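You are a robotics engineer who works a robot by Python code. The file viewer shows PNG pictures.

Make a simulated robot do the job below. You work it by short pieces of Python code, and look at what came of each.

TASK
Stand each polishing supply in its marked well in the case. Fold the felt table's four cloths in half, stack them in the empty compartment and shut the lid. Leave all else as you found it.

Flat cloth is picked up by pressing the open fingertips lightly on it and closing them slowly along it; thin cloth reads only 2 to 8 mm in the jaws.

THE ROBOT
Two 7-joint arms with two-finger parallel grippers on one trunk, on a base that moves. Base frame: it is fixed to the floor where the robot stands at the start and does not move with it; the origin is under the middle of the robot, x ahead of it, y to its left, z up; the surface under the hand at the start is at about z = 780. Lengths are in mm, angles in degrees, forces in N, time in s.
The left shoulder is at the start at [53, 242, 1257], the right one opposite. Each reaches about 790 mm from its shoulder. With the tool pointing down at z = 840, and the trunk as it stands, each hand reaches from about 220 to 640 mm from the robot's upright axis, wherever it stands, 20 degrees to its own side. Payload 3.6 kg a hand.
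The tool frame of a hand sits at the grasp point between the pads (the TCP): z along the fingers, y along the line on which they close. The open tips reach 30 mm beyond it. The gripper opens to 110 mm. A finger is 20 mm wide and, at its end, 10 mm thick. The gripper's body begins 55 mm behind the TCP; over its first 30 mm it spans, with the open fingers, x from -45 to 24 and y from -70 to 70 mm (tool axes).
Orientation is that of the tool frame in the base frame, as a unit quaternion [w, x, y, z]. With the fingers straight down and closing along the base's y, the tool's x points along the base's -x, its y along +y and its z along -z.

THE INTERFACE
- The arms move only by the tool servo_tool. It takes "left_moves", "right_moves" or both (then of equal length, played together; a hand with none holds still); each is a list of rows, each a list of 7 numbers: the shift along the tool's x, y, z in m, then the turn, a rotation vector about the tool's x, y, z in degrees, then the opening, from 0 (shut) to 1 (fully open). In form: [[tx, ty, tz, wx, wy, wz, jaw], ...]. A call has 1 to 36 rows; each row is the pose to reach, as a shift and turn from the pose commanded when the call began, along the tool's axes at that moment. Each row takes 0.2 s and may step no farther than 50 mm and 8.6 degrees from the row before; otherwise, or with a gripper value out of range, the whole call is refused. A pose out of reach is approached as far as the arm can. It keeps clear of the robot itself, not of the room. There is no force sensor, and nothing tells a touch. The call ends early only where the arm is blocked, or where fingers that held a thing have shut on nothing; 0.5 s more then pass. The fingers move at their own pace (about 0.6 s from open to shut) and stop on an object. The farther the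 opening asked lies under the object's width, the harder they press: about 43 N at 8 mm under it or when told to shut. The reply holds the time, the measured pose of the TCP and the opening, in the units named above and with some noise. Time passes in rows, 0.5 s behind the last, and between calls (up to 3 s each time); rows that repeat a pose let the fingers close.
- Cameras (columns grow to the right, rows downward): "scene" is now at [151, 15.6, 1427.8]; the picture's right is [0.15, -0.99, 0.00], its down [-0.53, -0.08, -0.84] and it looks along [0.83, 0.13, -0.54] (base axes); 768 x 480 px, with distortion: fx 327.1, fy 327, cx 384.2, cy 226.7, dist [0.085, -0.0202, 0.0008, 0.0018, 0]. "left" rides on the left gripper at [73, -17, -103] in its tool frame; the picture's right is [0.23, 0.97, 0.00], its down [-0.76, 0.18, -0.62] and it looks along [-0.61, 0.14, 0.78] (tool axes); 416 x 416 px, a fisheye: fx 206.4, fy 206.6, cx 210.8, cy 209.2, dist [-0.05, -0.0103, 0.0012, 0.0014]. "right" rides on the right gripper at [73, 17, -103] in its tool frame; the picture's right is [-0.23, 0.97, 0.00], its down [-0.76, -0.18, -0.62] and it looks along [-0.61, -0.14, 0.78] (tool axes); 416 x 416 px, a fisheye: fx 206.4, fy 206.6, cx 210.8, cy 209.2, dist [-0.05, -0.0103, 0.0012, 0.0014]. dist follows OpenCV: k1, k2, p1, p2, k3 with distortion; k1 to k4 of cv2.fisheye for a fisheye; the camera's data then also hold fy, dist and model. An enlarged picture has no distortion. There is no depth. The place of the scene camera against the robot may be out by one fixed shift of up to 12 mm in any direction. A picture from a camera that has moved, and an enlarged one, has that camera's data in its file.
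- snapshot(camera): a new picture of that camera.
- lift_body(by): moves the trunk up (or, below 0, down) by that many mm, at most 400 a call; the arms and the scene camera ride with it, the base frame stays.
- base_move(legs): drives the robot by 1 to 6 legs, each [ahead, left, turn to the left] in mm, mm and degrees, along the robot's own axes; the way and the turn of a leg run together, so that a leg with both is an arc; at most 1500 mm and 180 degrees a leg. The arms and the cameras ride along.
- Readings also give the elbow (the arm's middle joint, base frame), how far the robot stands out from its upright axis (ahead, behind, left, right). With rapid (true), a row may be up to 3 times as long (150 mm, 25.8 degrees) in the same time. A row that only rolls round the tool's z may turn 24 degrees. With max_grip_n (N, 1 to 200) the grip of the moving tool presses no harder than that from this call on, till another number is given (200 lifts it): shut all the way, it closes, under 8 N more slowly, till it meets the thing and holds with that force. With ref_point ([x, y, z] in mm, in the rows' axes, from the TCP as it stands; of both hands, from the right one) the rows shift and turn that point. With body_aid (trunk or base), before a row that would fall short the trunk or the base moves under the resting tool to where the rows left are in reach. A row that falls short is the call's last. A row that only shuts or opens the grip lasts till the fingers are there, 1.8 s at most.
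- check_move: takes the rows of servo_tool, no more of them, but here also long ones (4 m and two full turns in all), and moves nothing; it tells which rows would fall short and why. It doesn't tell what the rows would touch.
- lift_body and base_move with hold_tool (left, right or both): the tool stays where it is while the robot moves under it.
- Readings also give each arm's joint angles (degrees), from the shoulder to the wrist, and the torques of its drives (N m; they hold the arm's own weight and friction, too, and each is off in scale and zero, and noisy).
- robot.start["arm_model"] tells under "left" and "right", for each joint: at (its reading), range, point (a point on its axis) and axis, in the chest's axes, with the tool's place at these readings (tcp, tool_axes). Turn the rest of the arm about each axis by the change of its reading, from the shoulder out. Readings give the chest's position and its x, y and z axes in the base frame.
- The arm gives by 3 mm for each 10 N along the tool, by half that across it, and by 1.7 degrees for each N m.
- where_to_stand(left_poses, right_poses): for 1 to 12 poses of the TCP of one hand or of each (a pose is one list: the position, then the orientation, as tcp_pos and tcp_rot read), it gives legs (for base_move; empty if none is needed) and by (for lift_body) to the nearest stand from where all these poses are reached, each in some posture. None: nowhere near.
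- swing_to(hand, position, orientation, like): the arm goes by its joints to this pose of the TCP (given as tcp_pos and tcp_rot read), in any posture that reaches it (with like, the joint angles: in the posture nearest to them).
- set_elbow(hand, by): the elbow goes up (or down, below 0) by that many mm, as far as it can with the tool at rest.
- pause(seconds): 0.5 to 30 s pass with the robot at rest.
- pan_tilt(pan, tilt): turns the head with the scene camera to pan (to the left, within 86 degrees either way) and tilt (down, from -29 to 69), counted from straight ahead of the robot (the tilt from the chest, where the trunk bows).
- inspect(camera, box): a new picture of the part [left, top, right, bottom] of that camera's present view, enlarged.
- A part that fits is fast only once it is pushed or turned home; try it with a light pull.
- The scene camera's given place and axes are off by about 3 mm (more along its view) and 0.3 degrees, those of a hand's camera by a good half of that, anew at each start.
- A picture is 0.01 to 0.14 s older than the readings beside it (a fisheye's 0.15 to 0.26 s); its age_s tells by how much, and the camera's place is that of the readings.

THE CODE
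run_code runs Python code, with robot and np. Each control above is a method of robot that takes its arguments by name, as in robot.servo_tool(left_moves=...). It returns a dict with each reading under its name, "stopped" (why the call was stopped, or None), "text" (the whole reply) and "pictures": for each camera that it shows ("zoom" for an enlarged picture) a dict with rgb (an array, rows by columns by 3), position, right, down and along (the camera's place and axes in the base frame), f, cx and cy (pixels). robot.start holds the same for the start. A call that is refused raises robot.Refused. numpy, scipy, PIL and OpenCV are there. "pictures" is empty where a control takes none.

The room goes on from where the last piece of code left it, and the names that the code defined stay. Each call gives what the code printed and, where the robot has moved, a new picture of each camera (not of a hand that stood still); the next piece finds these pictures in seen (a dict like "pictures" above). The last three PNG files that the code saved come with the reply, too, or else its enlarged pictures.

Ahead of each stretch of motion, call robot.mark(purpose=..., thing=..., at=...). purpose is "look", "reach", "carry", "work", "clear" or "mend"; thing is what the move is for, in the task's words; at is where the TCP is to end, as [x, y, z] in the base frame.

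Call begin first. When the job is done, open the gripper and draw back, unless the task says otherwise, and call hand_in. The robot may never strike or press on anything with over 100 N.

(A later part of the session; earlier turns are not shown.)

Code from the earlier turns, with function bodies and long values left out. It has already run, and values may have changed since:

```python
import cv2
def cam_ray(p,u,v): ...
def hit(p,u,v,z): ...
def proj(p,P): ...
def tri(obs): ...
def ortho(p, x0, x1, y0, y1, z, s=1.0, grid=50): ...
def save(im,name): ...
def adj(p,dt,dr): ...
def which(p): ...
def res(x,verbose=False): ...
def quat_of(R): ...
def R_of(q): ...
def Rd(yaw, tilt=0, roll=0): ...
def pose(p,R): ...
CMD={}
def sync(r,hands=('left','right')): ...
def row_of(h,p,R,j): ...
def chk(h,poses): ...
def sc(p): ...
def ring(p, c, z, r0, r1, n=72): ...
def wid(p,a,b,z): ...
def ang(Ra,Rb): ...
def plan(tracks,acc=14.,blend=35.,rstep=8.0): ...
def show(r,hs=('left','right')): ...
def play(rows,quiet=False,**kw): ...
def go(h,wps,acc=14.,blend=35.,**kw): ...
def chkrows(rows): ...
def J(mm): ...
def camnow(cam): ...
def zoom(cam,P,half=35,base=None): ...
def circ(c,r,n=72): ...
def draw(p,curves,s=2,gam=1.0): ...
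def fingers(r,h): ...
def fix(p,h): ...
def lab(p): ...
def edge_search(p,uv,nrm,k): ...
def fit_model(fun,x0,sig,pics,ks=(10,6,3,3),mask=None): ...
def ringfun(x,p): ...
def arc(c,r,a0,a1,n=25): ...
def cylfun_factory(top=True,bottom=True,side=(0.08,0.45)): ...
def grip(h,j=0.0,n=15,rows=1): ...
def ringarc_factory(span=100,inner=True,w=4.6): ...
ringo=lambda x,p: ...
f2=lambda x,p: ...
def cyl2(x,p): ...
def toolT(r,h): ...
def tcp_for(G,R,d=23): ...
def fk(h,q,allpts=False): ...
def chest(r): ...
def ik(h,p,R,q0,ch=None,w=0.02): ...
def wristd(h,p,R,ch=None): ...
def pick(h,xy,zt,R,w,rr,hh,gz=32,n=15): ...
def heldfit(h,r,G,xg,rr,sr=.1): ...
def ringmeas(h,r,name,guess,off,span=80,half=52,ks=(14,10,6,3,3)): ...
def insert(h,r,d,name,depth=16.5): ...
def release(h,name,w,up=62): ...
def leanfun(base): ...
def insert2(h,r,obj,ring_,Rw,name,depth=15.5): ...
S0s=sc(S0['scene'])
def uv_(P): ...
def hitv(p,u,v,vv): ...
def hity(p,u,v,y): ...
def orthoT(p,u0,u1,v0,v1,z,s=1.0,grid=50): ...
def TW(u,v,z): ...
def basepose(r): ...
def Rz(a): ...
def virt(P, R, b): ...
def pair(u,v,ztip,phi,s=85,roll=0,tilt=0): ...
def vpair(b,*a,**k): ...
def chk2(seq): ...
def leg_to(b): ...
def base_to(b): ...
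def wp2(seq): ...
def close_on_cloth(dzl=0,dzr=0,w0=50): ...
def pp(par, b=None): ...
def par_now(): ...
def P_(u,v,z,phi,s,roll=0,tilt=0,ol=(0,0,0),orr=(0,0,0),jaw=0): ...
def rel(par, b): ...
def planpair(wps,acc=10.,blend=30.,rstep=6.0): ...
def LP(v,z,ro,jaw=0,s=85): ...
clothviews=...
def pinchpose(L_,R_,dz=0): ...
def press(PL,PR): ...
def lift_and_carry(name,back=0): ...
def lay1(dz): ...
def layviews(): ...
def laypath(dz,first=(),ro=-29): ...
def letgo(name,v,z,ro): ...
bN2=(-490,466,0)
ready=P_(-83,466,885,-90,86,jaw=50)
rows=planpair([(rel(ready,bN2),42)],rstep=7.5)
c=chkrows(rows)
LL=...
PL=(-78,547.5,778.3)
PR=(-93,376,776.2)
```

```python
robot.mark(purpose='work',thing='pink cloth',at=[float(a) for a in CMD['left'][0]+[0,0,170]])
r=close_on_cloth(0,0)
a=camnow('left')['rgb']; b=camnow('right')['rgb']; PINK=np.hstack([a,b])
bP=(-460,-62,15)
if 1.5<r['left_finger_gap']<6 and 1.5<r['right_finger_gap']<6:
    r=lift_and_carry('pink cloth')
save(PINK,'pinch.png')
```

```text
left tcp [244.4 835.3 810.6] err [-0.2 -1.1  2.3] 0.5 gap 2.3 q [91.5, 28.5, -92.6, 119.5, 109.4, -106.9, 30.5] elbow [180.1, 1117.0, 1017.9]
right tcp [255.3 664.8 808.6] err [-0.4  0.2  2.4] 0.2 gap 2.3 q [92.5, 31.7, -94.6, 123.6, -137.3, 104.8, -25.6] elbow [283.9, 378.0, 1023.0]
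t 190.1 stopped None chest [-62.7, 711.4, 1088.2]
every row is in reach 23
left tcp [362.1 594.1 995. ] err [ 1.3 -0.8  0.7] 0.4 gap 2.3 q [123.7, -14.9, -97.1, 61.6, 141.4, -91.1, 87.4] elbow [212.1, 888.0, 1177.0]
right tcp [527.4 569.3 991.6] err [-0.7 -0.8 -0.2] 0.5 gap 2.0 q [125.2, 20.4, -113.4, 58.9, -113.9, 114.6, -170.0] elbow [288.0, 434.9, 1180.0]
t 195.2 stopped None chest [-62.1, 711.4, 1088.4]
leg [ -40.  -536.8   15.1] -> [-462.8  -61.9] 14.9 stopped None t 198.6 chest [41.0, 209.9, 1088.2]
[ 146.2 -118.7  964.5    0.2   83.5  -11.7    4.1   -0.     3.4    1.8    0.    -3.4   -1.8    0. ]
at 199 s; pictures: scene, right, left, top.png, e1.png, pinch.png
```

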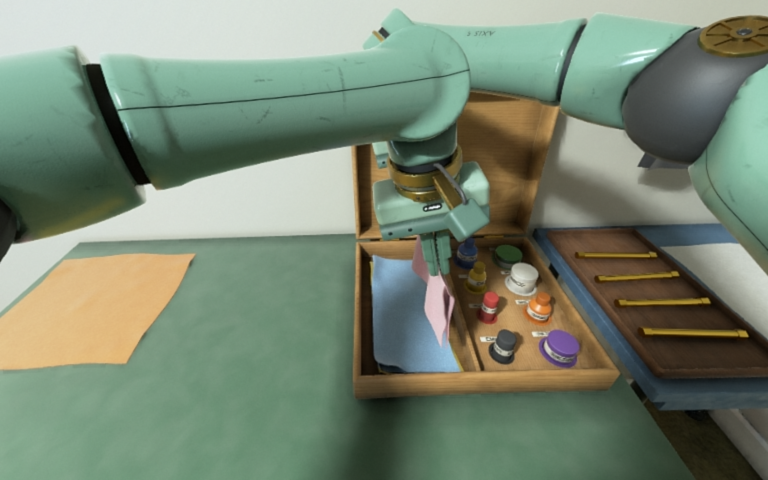

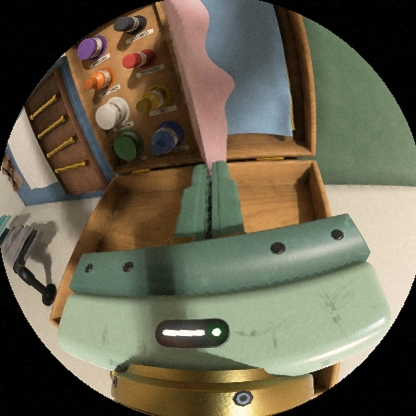

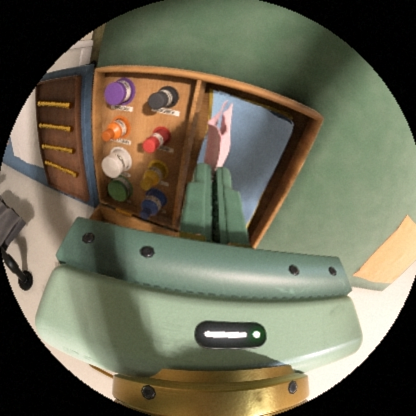

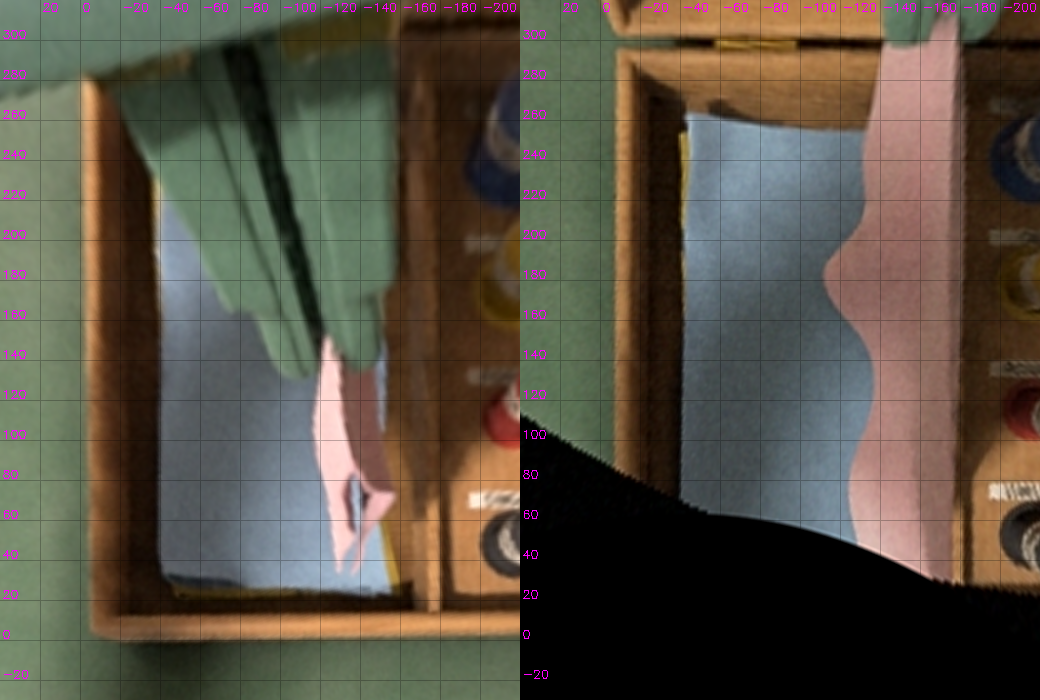

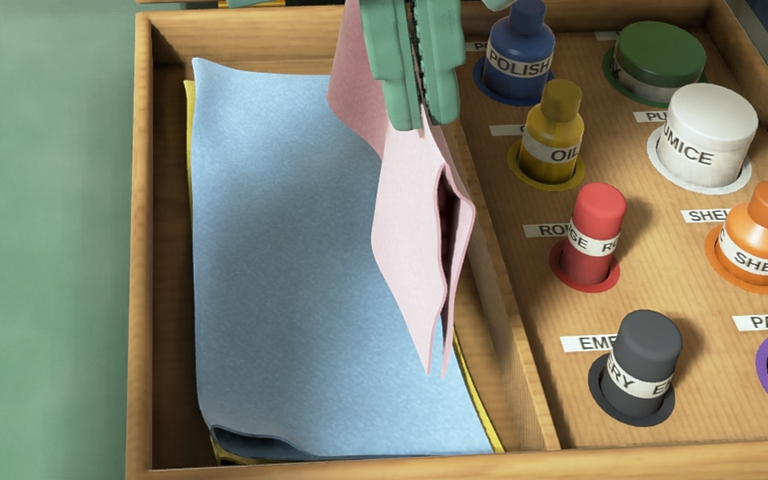

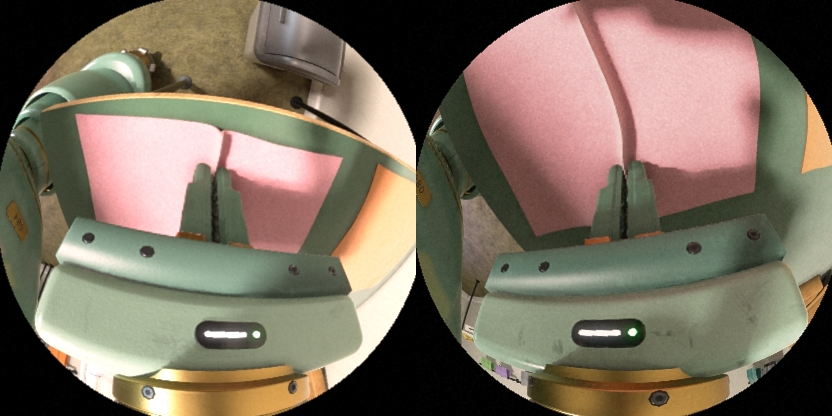

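```python
OL=(0,-2,0); OR=(0,-7,-2.5)
def layall(dz,vend=-48):
    rows=planpair(laypath(dz)+[(LP(-63,811+dz,-15,s=84),14),(LP(vend,796+dz,-13,s=84),10)],acc=6,blend=12)
    c=chkrows(rows); print(c,len(rows['left']))
    if c.startswith('every'):
        r=play(rows); save(sc(zoom('scene',TW(120,-90,810),70))['rgb'],'e1.png'); return r
r=layall(8)
```

```text
every row is in reach 22
left tcp [472.9 275.8 833.9] err [1.2 2.3 0.7] 0.5 gap 2.3 q [107.9, -3.5, -107.2, 75.3, 120.3, -71.2, 81.7] elbow [262.9, 522.1, 1093.9]
right tcp [638.3 295.2 831.4] err [-0.3  1.2  0.7] 0.3 gap 2.0 q [105.7, 7.3, -112.4, 44.2, -115.1, 100.3, -159.9] elbow [445.9, 111.1, 1080.0]
t 205.6 stopped None chest [40.5, 211.5, 1088.5]
at 206 s; pictures: scene, right, left, e1.png
```

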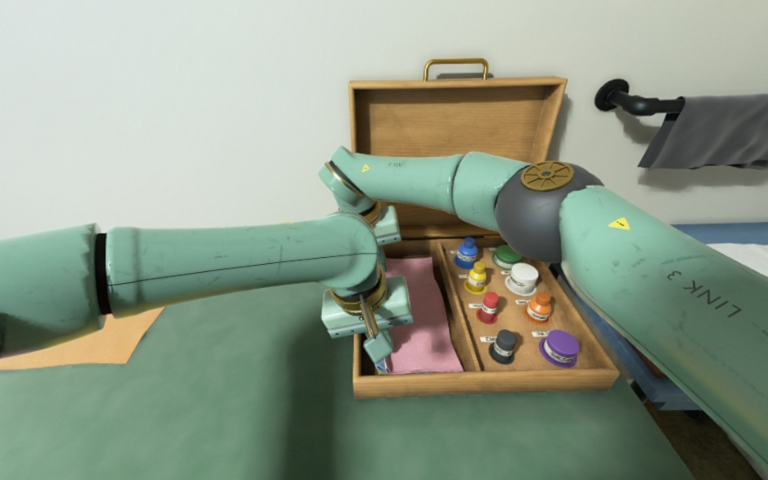

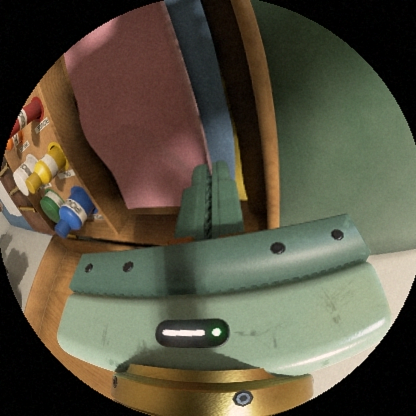

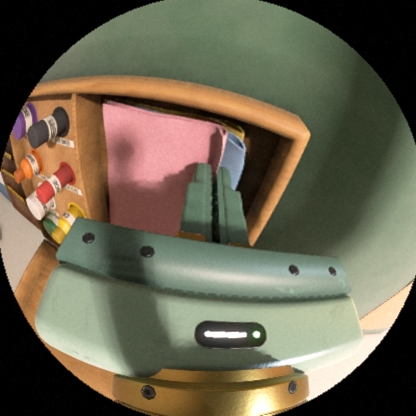

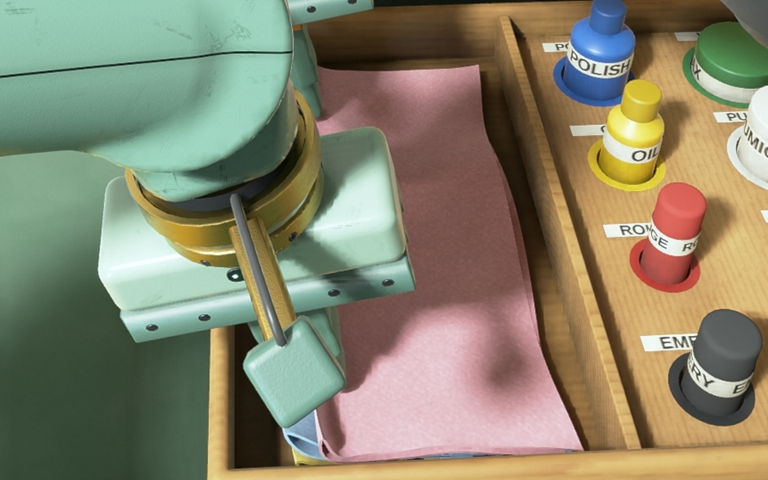

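```python
r=letgo('pink cloth',-48,804,-13)
```

```text
every row is in reach 8
left tcp [466.8 300.3 901. ] err [-0.1  1.7 -0.3] 0.3 gap 21.1 q [116.2, 1.3, -104.8, 80.4, 128.4, -77.0, 82.4] elbow [250.8, 544.8, 1139.0]
right tcp [635.6 320.4 898.9] err [-0.1  1.1  0.1] 0.2 gap 21.1 q [112.2, 3.4, -112.7, 40.0, -113.0, 107.1, -165.2] elbow [437.0, 131.1, 1114.0]
t 208.8 stopped None chest [40.8, 211.8, 1087.8]
at 209 s; pictures: scene, right, left, e1.png, top.png
```

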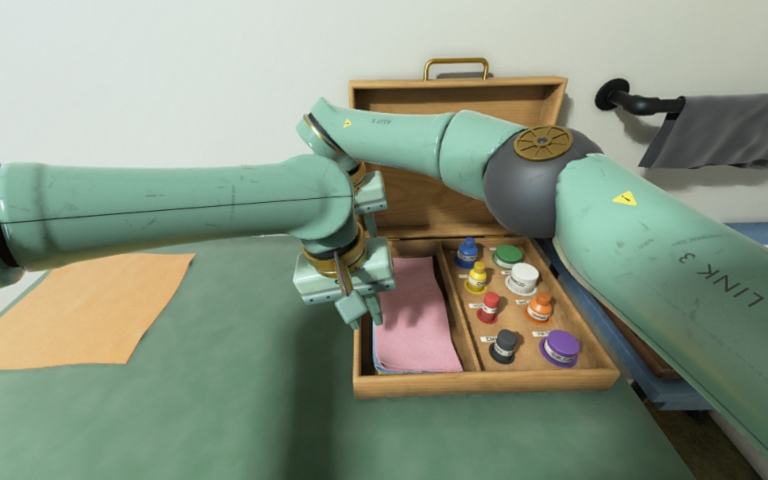

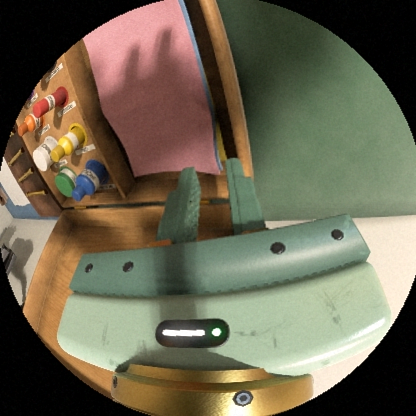

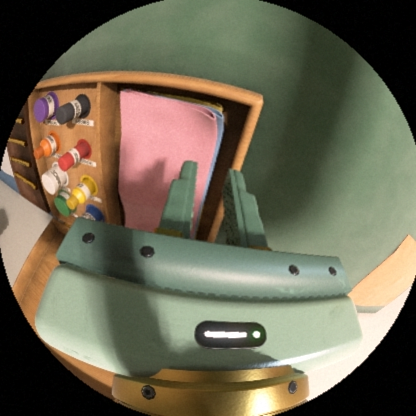

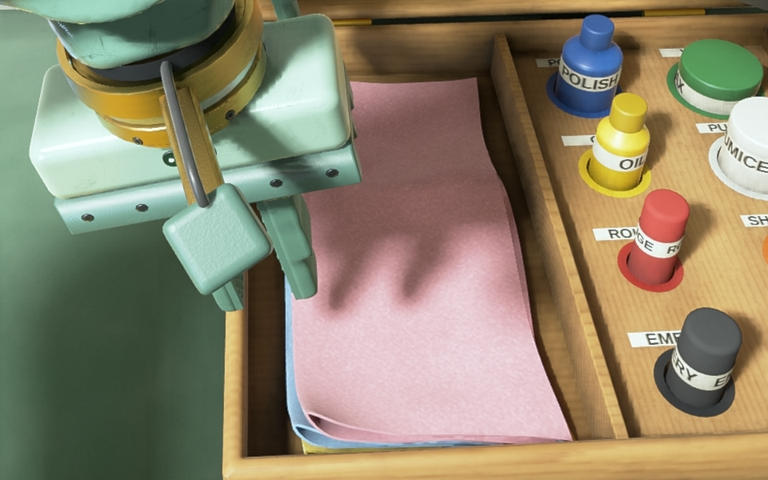

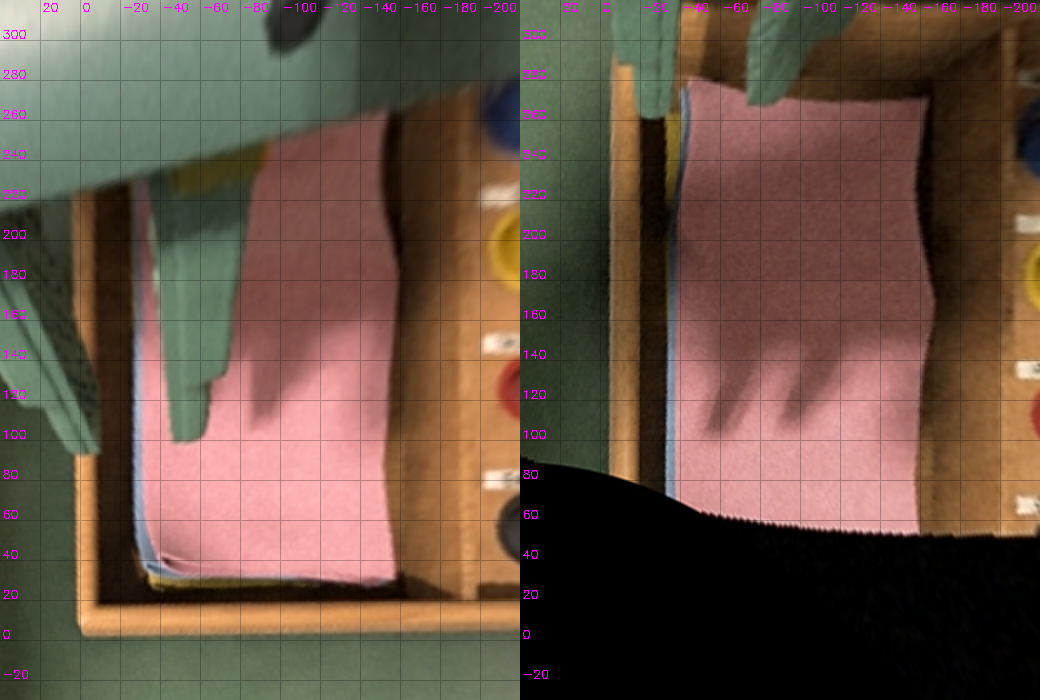

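```python
print('leg foot',uv_(hit(LL,190,81,15)).round(0),'base front',uv_(hit(LL,160,62,250)).round(0),uv_(hit(LL,160,62,100)).round(0),uv_(hit(LL,166,60,100)).round(0))
save(cv2.resize(LL['rgb'][30:110,110:230],None,fx=7,fy=7,interpolation=cv2.INTER_CUBIC),'e1.png')
```

```text
leg foot [-183.  573.   15.] base front [-289.  648.  250.] [-326.  652.  100.] [-301.  664.  100.]
at 209 s; pictures: e1.png
```

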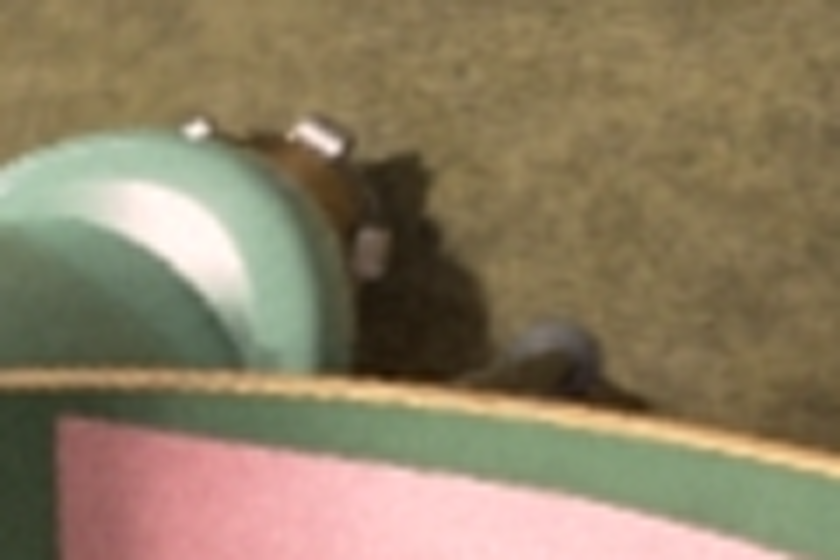

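```python
bF2=(-453,464,0)
ready=P_(204,464,882,-90,86,jaw=50)
rows=planpair([(rel(ready,bF2),42)],rstep=7.5)
c=chkrows(rows); print(c,len(rows['left']))
robot.mark(purpose='reach',thing='orange cloth',at=[float(a) for a in TW(208,555,812)])
if c.startswith('every'):
    r=play(rows)
    r=base_to(bF2)
    SS,LL,RR=clothviews(210,470)
```

```text
every row is in reach 14
left tcp [523.4 519.3 911.6] err [-0.5  1.2 -0.4] 0.3 gap 51.1 q [106.3, 8.6, -89.6, 50.6, 127.6, -111.6, -11.8] elbow [240.0, 583.1, 1093.1]
right tcp [592.6 361.2 911.7] err [-0.2  0.7 -0.3] 0.4 gap 49.5 q [111.2, 7.4, -101.2, 50.0, -111.4, 104.7, -81.3] elbow [445.0, 112.1, 1114.1]
t 212.1 stopped None chest [40.7, 211.9, 1087.8]
leg [ 78.1 521.2 -14.9] -> [-453.   466.6] 0.1 stopped None t 215.2 chest [-24.5, 709.8, 1087.9]
at 215 s; pictures: scene, right, left, top.png
```

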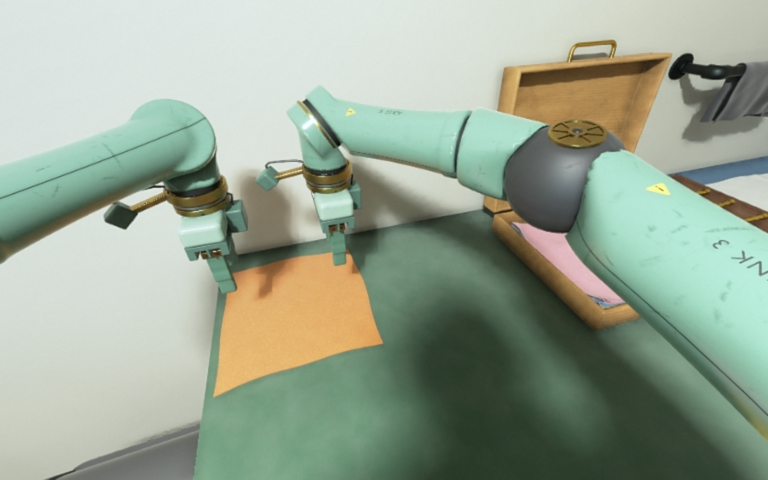

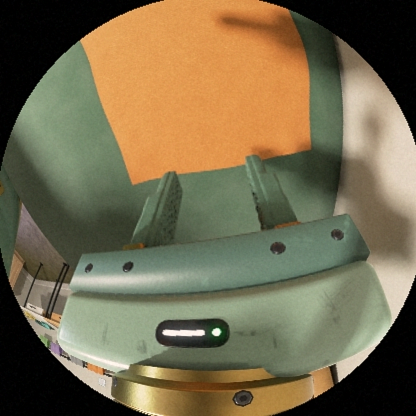

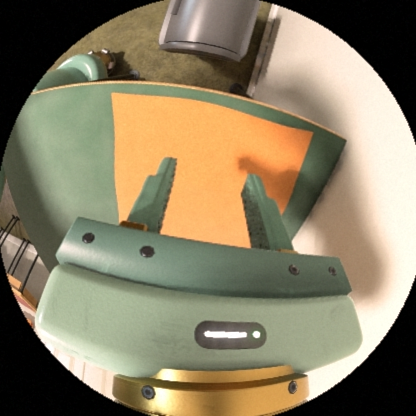

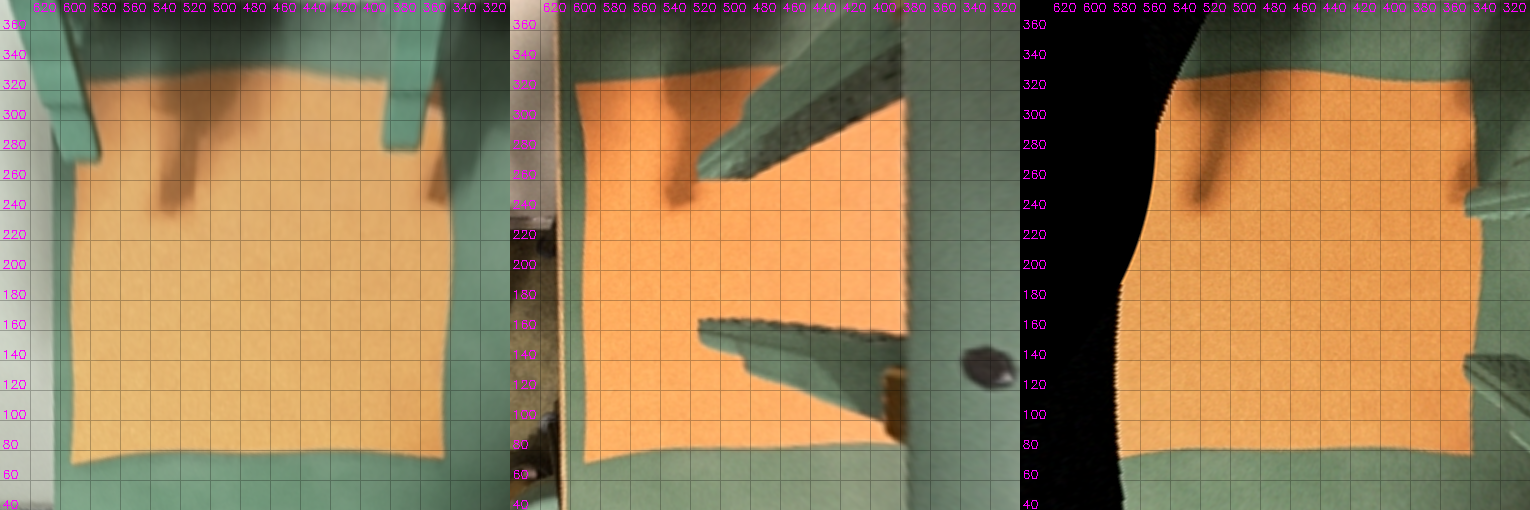

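```python
PL=(203,550,778.3); PR=(203.3,378,775.0)
r=press(PL,PR)
```

```text
every row is in reach
left tcp [522.4 882.3 811.2] err [0.4 0.9 2.9] 0.2 gap 48.8 q [95.8, 6.0, -89.7, 45.4, 115.3, -100.6, -19.4] elbow [262.1, 1004.0, 1035.9]
right tcp [548.6 712.1 808.2] err [0.3 0.7 3.2] 0.1 gap 49.5 q [100.1, 5.6, -101.7, 45.2, -112.7, 93.8, -78.5] elbow [340.1, 520.0, 1052.9]
t 217.4 stopped None chest [-25.7, 710.4, 1088.0]
at 217 s; pictures: scene, right, left, hz.png
```

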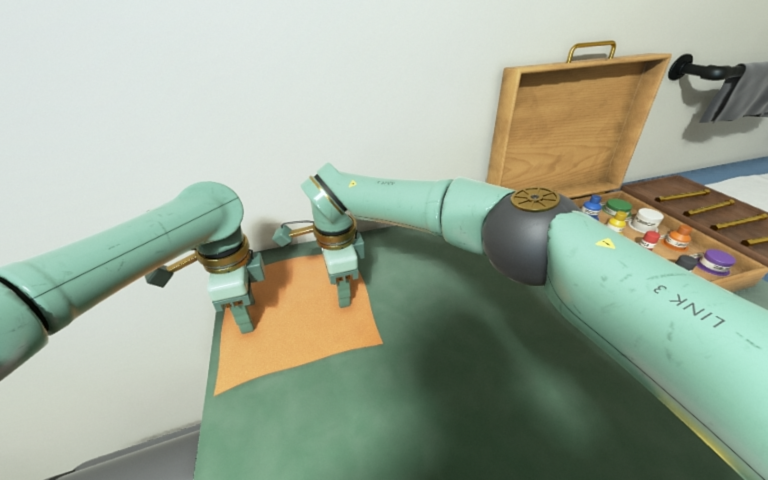

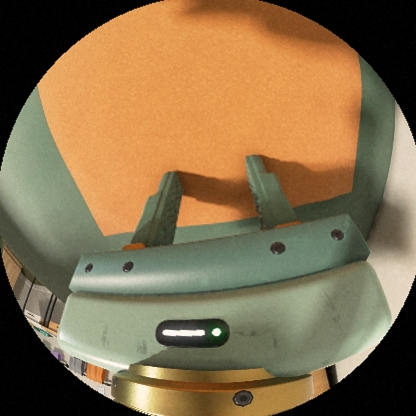

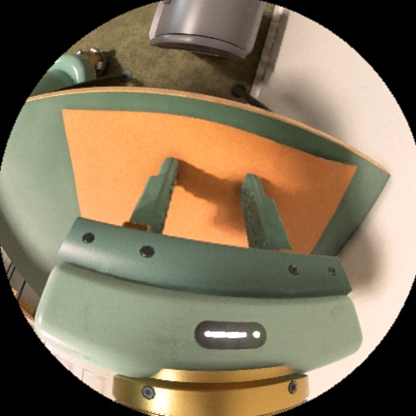

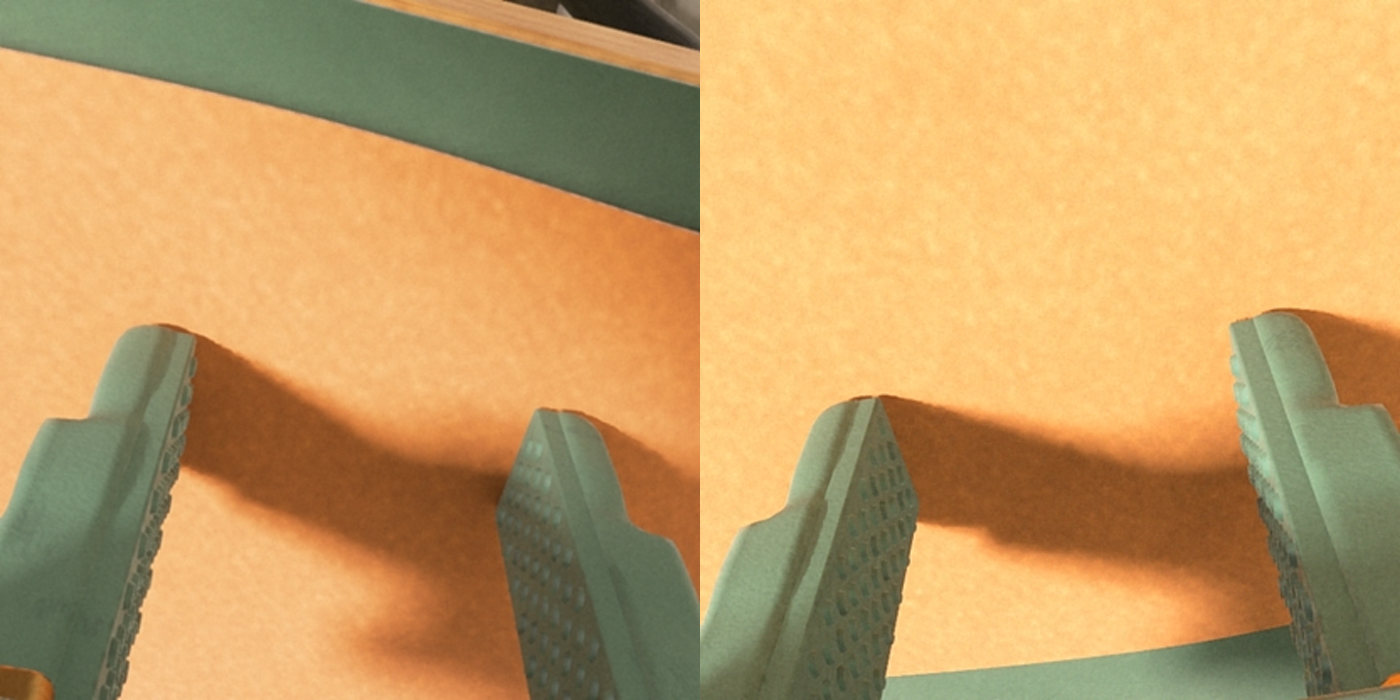

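```python
robot.mark(purpose='work',thing='orange cloth',at=[float(a) for a in CMD['left'][0]+[0,0,170]])
r=close_on_cloth(0.4,0.4)
a=camnow('left')['rgb']; b=camnow('right')['rgb']; PINK=np.hstack([a,b])
if 1.5<r['left_finger_gap']<6 and 1.5<r['right_finger_gap']<6:
    r=lift_and_carry('orange cloth',back=12)
save(PINK,'pinch.png')
```

```text
left tcp [522.1 881.9 811.2] err [0.1 0.5 2.5] 0.4 gap 2.3 q [95.9, 6.4, -89.8, 46.5, 114.9, -100.3, -18.6] elbow [261.9, 1006.1, 1036.0]
right tcp [548.8 712.2 808.1] err [0.5 0.8 2.7] 0.3 gap 2.3 q [100.1, 6.0, -101.6, 45.9, -112.6, 93.5, -78.1] elbow [339.8, 519.1, 1053.0]
t 222.7 stopped None chest [-25.2, 710.5, 1087.8]
every row is in reach 23
left tcp [400.6 592.8 994.6] err [2.2 0.8 0.3] 0.5 gap 2.3 q [122.9, -15.2, -95.9, 61.2, 140.0, -91.7, 88.0] elbow [249.1, 887.1, 1174.0]
right tcp [564.5 569.  990.9] err [-1.3  0.3 -0.9] 0.5 gap 2.0 q [127.3, 20.0, -118.0, 59.5, -108.8, 111.8, -168.5] elbow [324.0, 437.0, 1187.9]
t 227.9 stopped None chest [-24.5, 710.3, 1088.3]
leg [ -76.6 -524.6   14.9] -> [-462.4  -64.6] 15.6 stopped None t 231.6 chest [42.0, 212.3, 1088.3]
[ 147.9 -115.8  963.5    0.7   82.5  -11.9    4.3   -0.     3.5    1.7    0.    -3.5   -1.7    0. ]
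at 232 s; pictures: scene, right, left, top.png, e1.png, pinch.png
```

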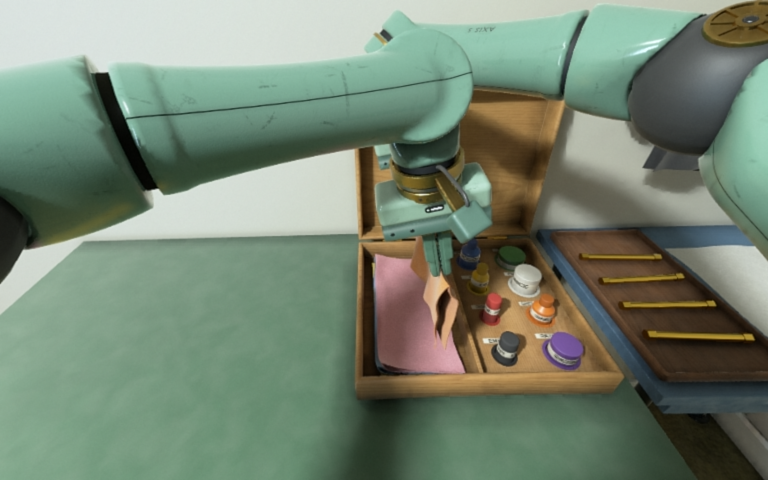

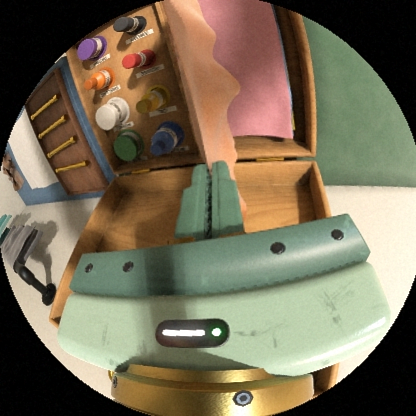

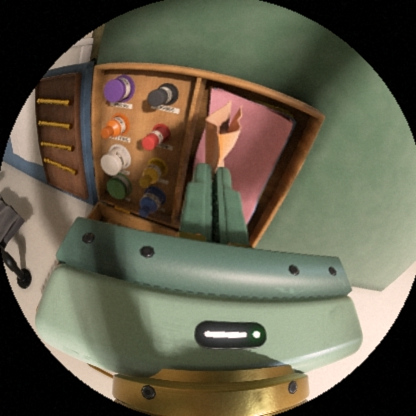

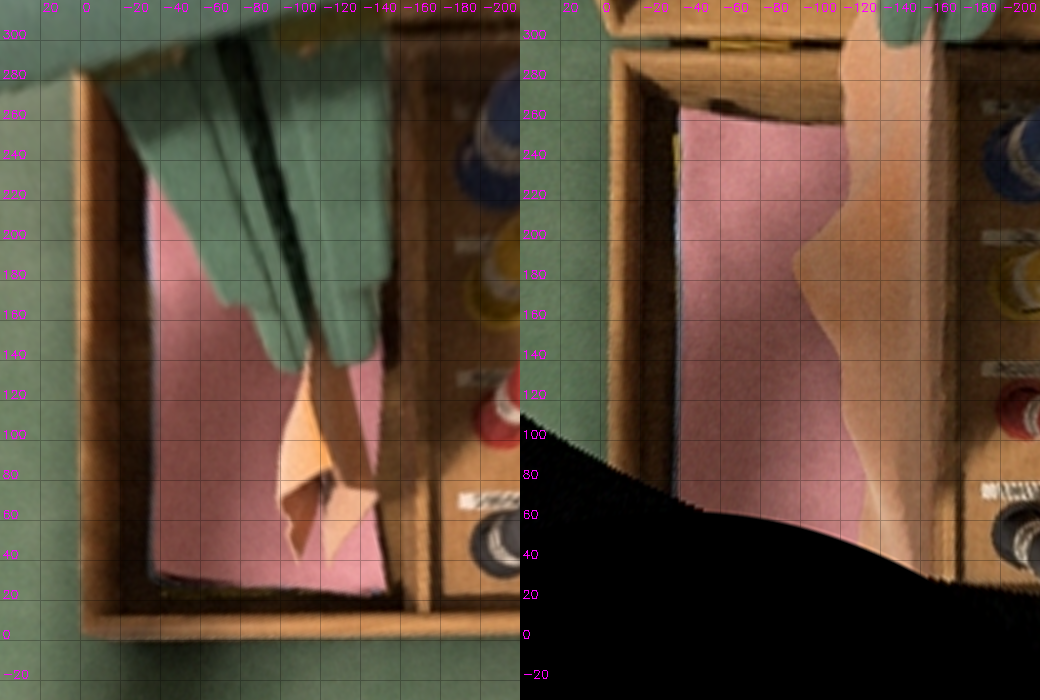

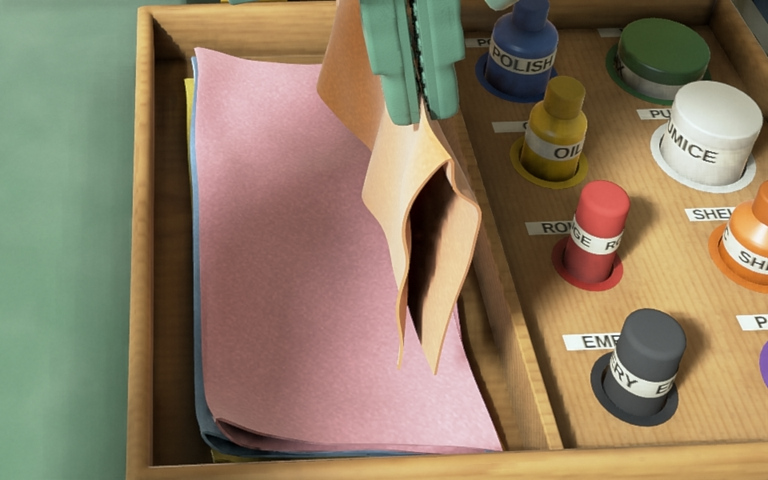

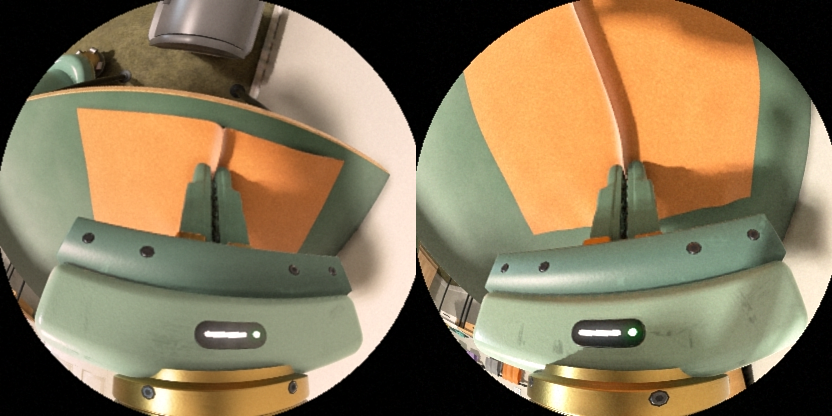

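```python
OL=(0,2,0); OR=(0,-4,-2.5); UC=146.5
r=layall(14,vend=-49)
```

```text
every row is in reach 22
left tcp [471.9 277.4 839.9] err [1.6 1.1 0.7] 0.5 gap 2.3 q [107.4, -3.0, -105.1, 76.1, 119.5, -73.3, 82.7] elbow [261.0, 526.0, 1092.1]
right tcp [636.2 295.1 836.6] err [-1.1 -0.7 -0.1] 0.6 gap 2.0 q [108.3, 8.3, -116.5, 47.2, -110.2, 98.7, -158.0] elbow [450.9, 109.0, 1090.9]
t 237.5 stopped None chest [42.0, 212.1, 1088.2]
at 238 s; pictures: scene, right, left, e1.png
```

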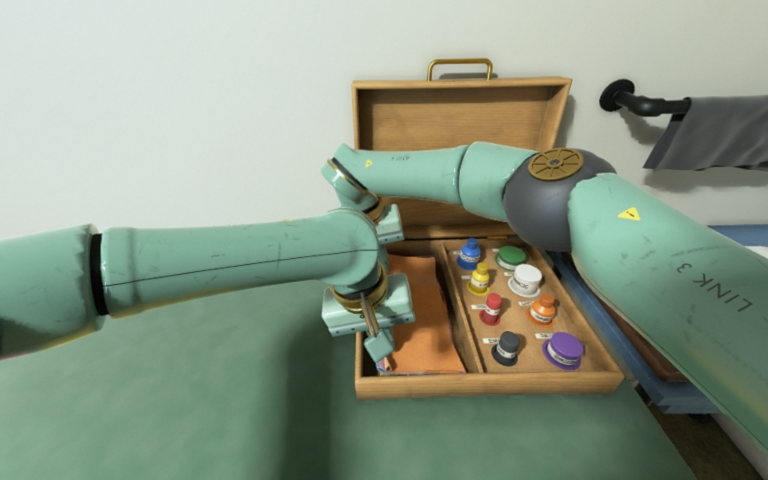

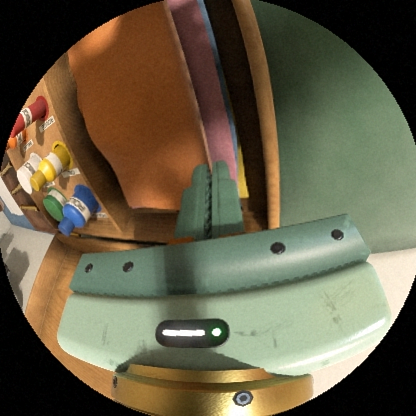

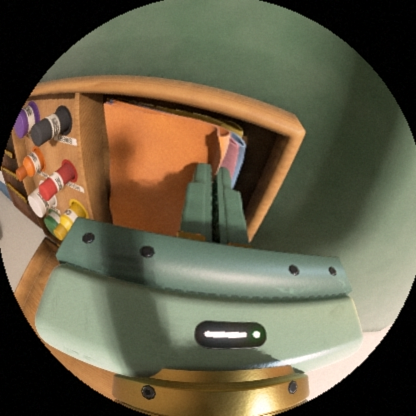

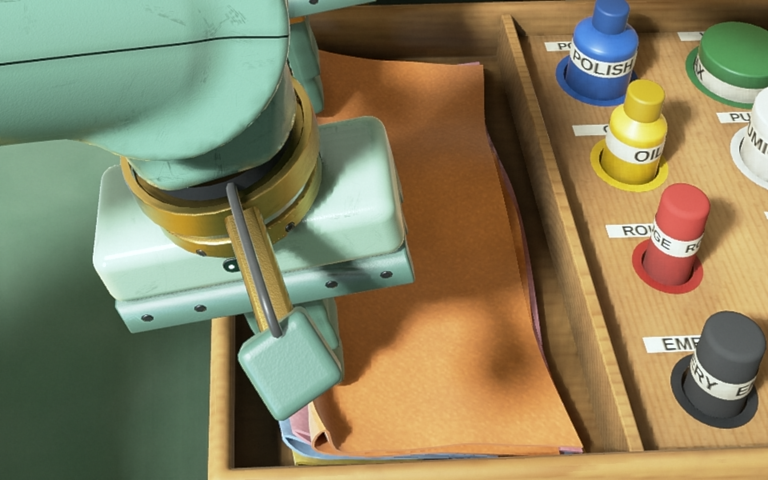

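```python
r=letgo('orange cloth',-49,810,-13)
Zh=zoom('scene',TW(360,-178,1140),45); save(Zh['rgb'],'handle.png')
```

```text
every row is in reach 7
left tcp [465.8 302.3 901.9] err [ 0.5 -0.1  0.6] 0.2 gap 21.1 q [115.5, 1.2, -103.4, 80.3, 128.0, -79.0, 83.2] elbow [251.1, 545.9, 1135.9]
right tcp [634.9 321.7 898.5] err [ 0.6 -0.5 -0.3] 0.1 gap 21.1 q [113.9, 4.0, -116.5, 42.1, -108.3, 105.0, -163.1] elbow [440.0, 130.1, 1120.9]
t 240.0 stopped None chest [42.4, 212.2, 1087.4]
at 240 s; pictures: scene, right, left, e1.png, top.png, handle.png
```

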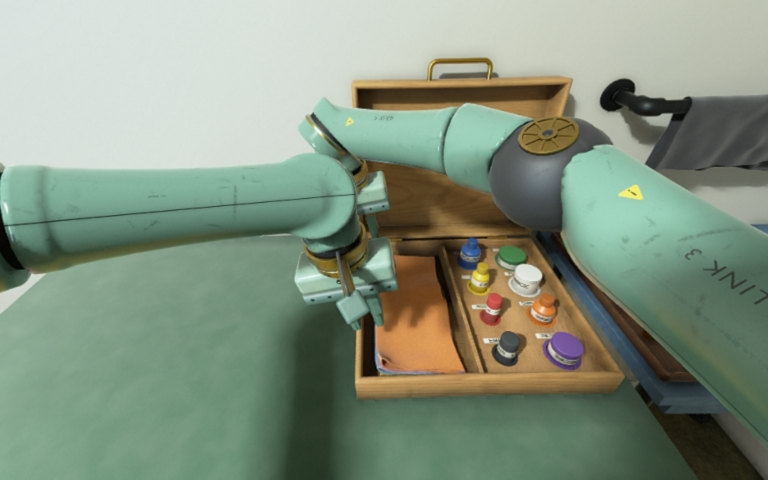

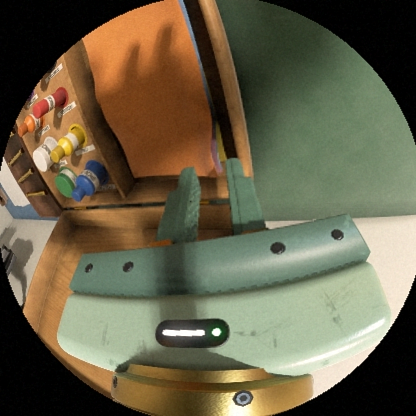

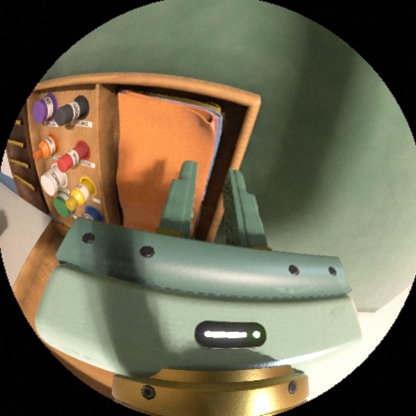

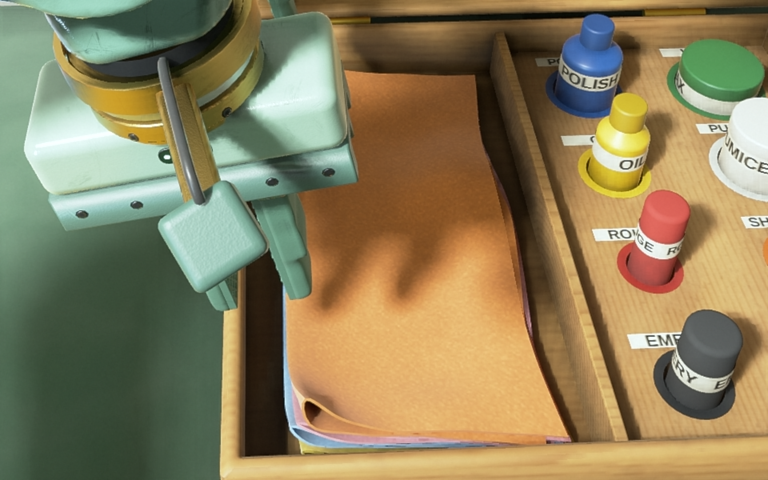

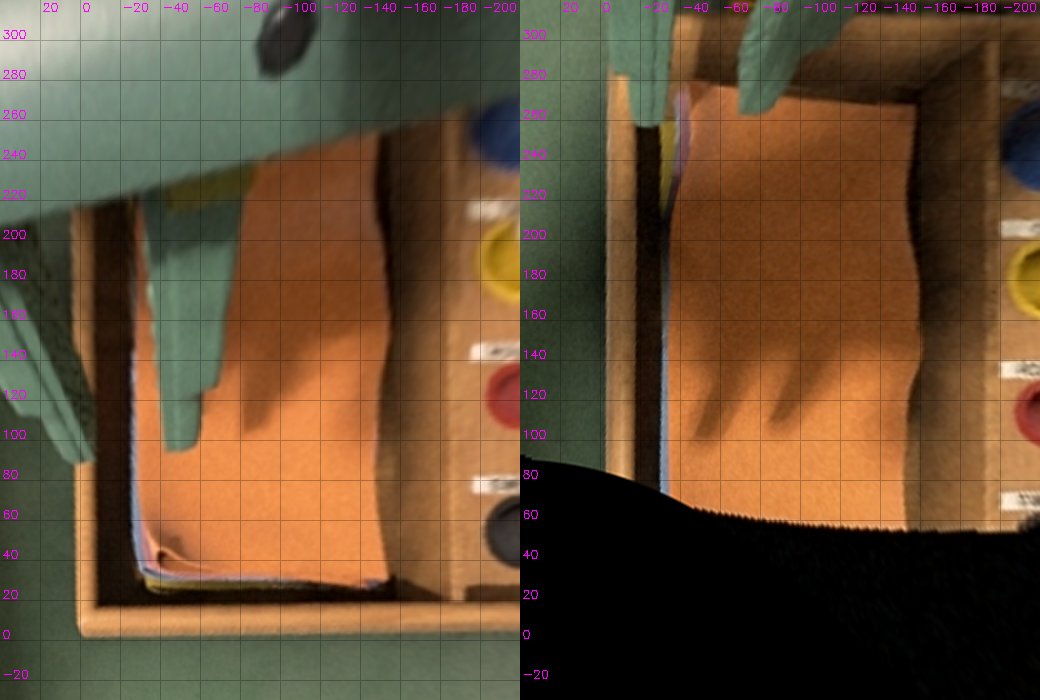

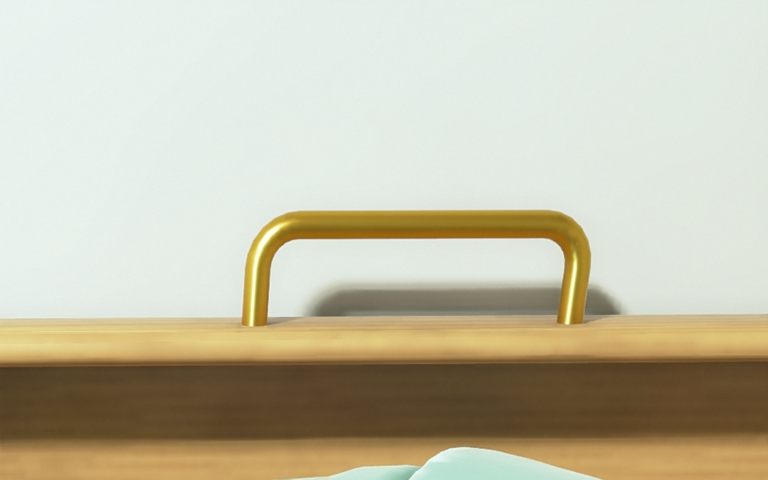

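```python
Zhs=sc(Zh)
print('feet/top by two head views')
for nm,a,b,c0 in[('Lfoot',(255,324),(569.5,60.5),(387,153)),('Rfoot',(570,322),(612,56.5),(619,155))]:
    X,e=tri([(Zhs,*a),(SS,*b),(S0s,255+c0[0]/5-.4,155+c0[1]/5-.4)]); print(nm,uv_(X).round(0),e)
for nm,a,b,c0 in[('bar mid',(420,224),(595,43),(500,90))]:
    X,e=tri([(Zhs,*a),(SS,*b),(S0s,255+c0[0]/5-.4,155+c0[1]/5-.4)]); print(nm,uv_(X).round(0),e)
print('wall foot',[uv_(hit(LL,u,v,0)).round(0) for u,v in[(270,20),(262,50),(254,80)]],[uv_(hit(LL,u,v,90)).round(0) for u,v in[(279,20),(270,50),(261,80)]])
Rh=fix(robot.inspect(camera='right',box=[50,160,270,260])['pictures']['zoom'],'right')
Rn_=fix(camnow('right'),'right')
save(cv2.resize((255*(Rh['rgb']/255.)**.6).astype(np.uint8),None,fx=2.5,fy=2.5,interpolation=cv2.INTER_CUBIC),'e1.png')
save(cv2.resize(LL['rgb'][0:140,200:340],None,fx=5,fy=5,interpolation=cv2.INTER_CUBIC),'e2.png')
save(cv2.resize(SS['rgb'][30:230,470:690],None,fx=4,fy=4,interpolation=cv2.INTER_CUBIC),'e3.png')
```

```text
feet/top by two head views
Lfoot [ 352. -129. 1121.] [1.5, 1.8, 2.8]
Rfoot [ 352. -230. 1120.] [0.8, 2.0, 2.6]
bar mid [ 356. -179. 1147.] [0.8, 3.2, 3.5]
wall foot [array([ 380., 1025.,    0.]), array([385., 826.,   0.]), array([390., 650.,  -0.])] [array([ 402., 1011.,   90.]), array([401., 823.,  90.]), array([402., 659.,  90.])]
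at 240 s; pictures: e1.png, e2.png, e3.png
```

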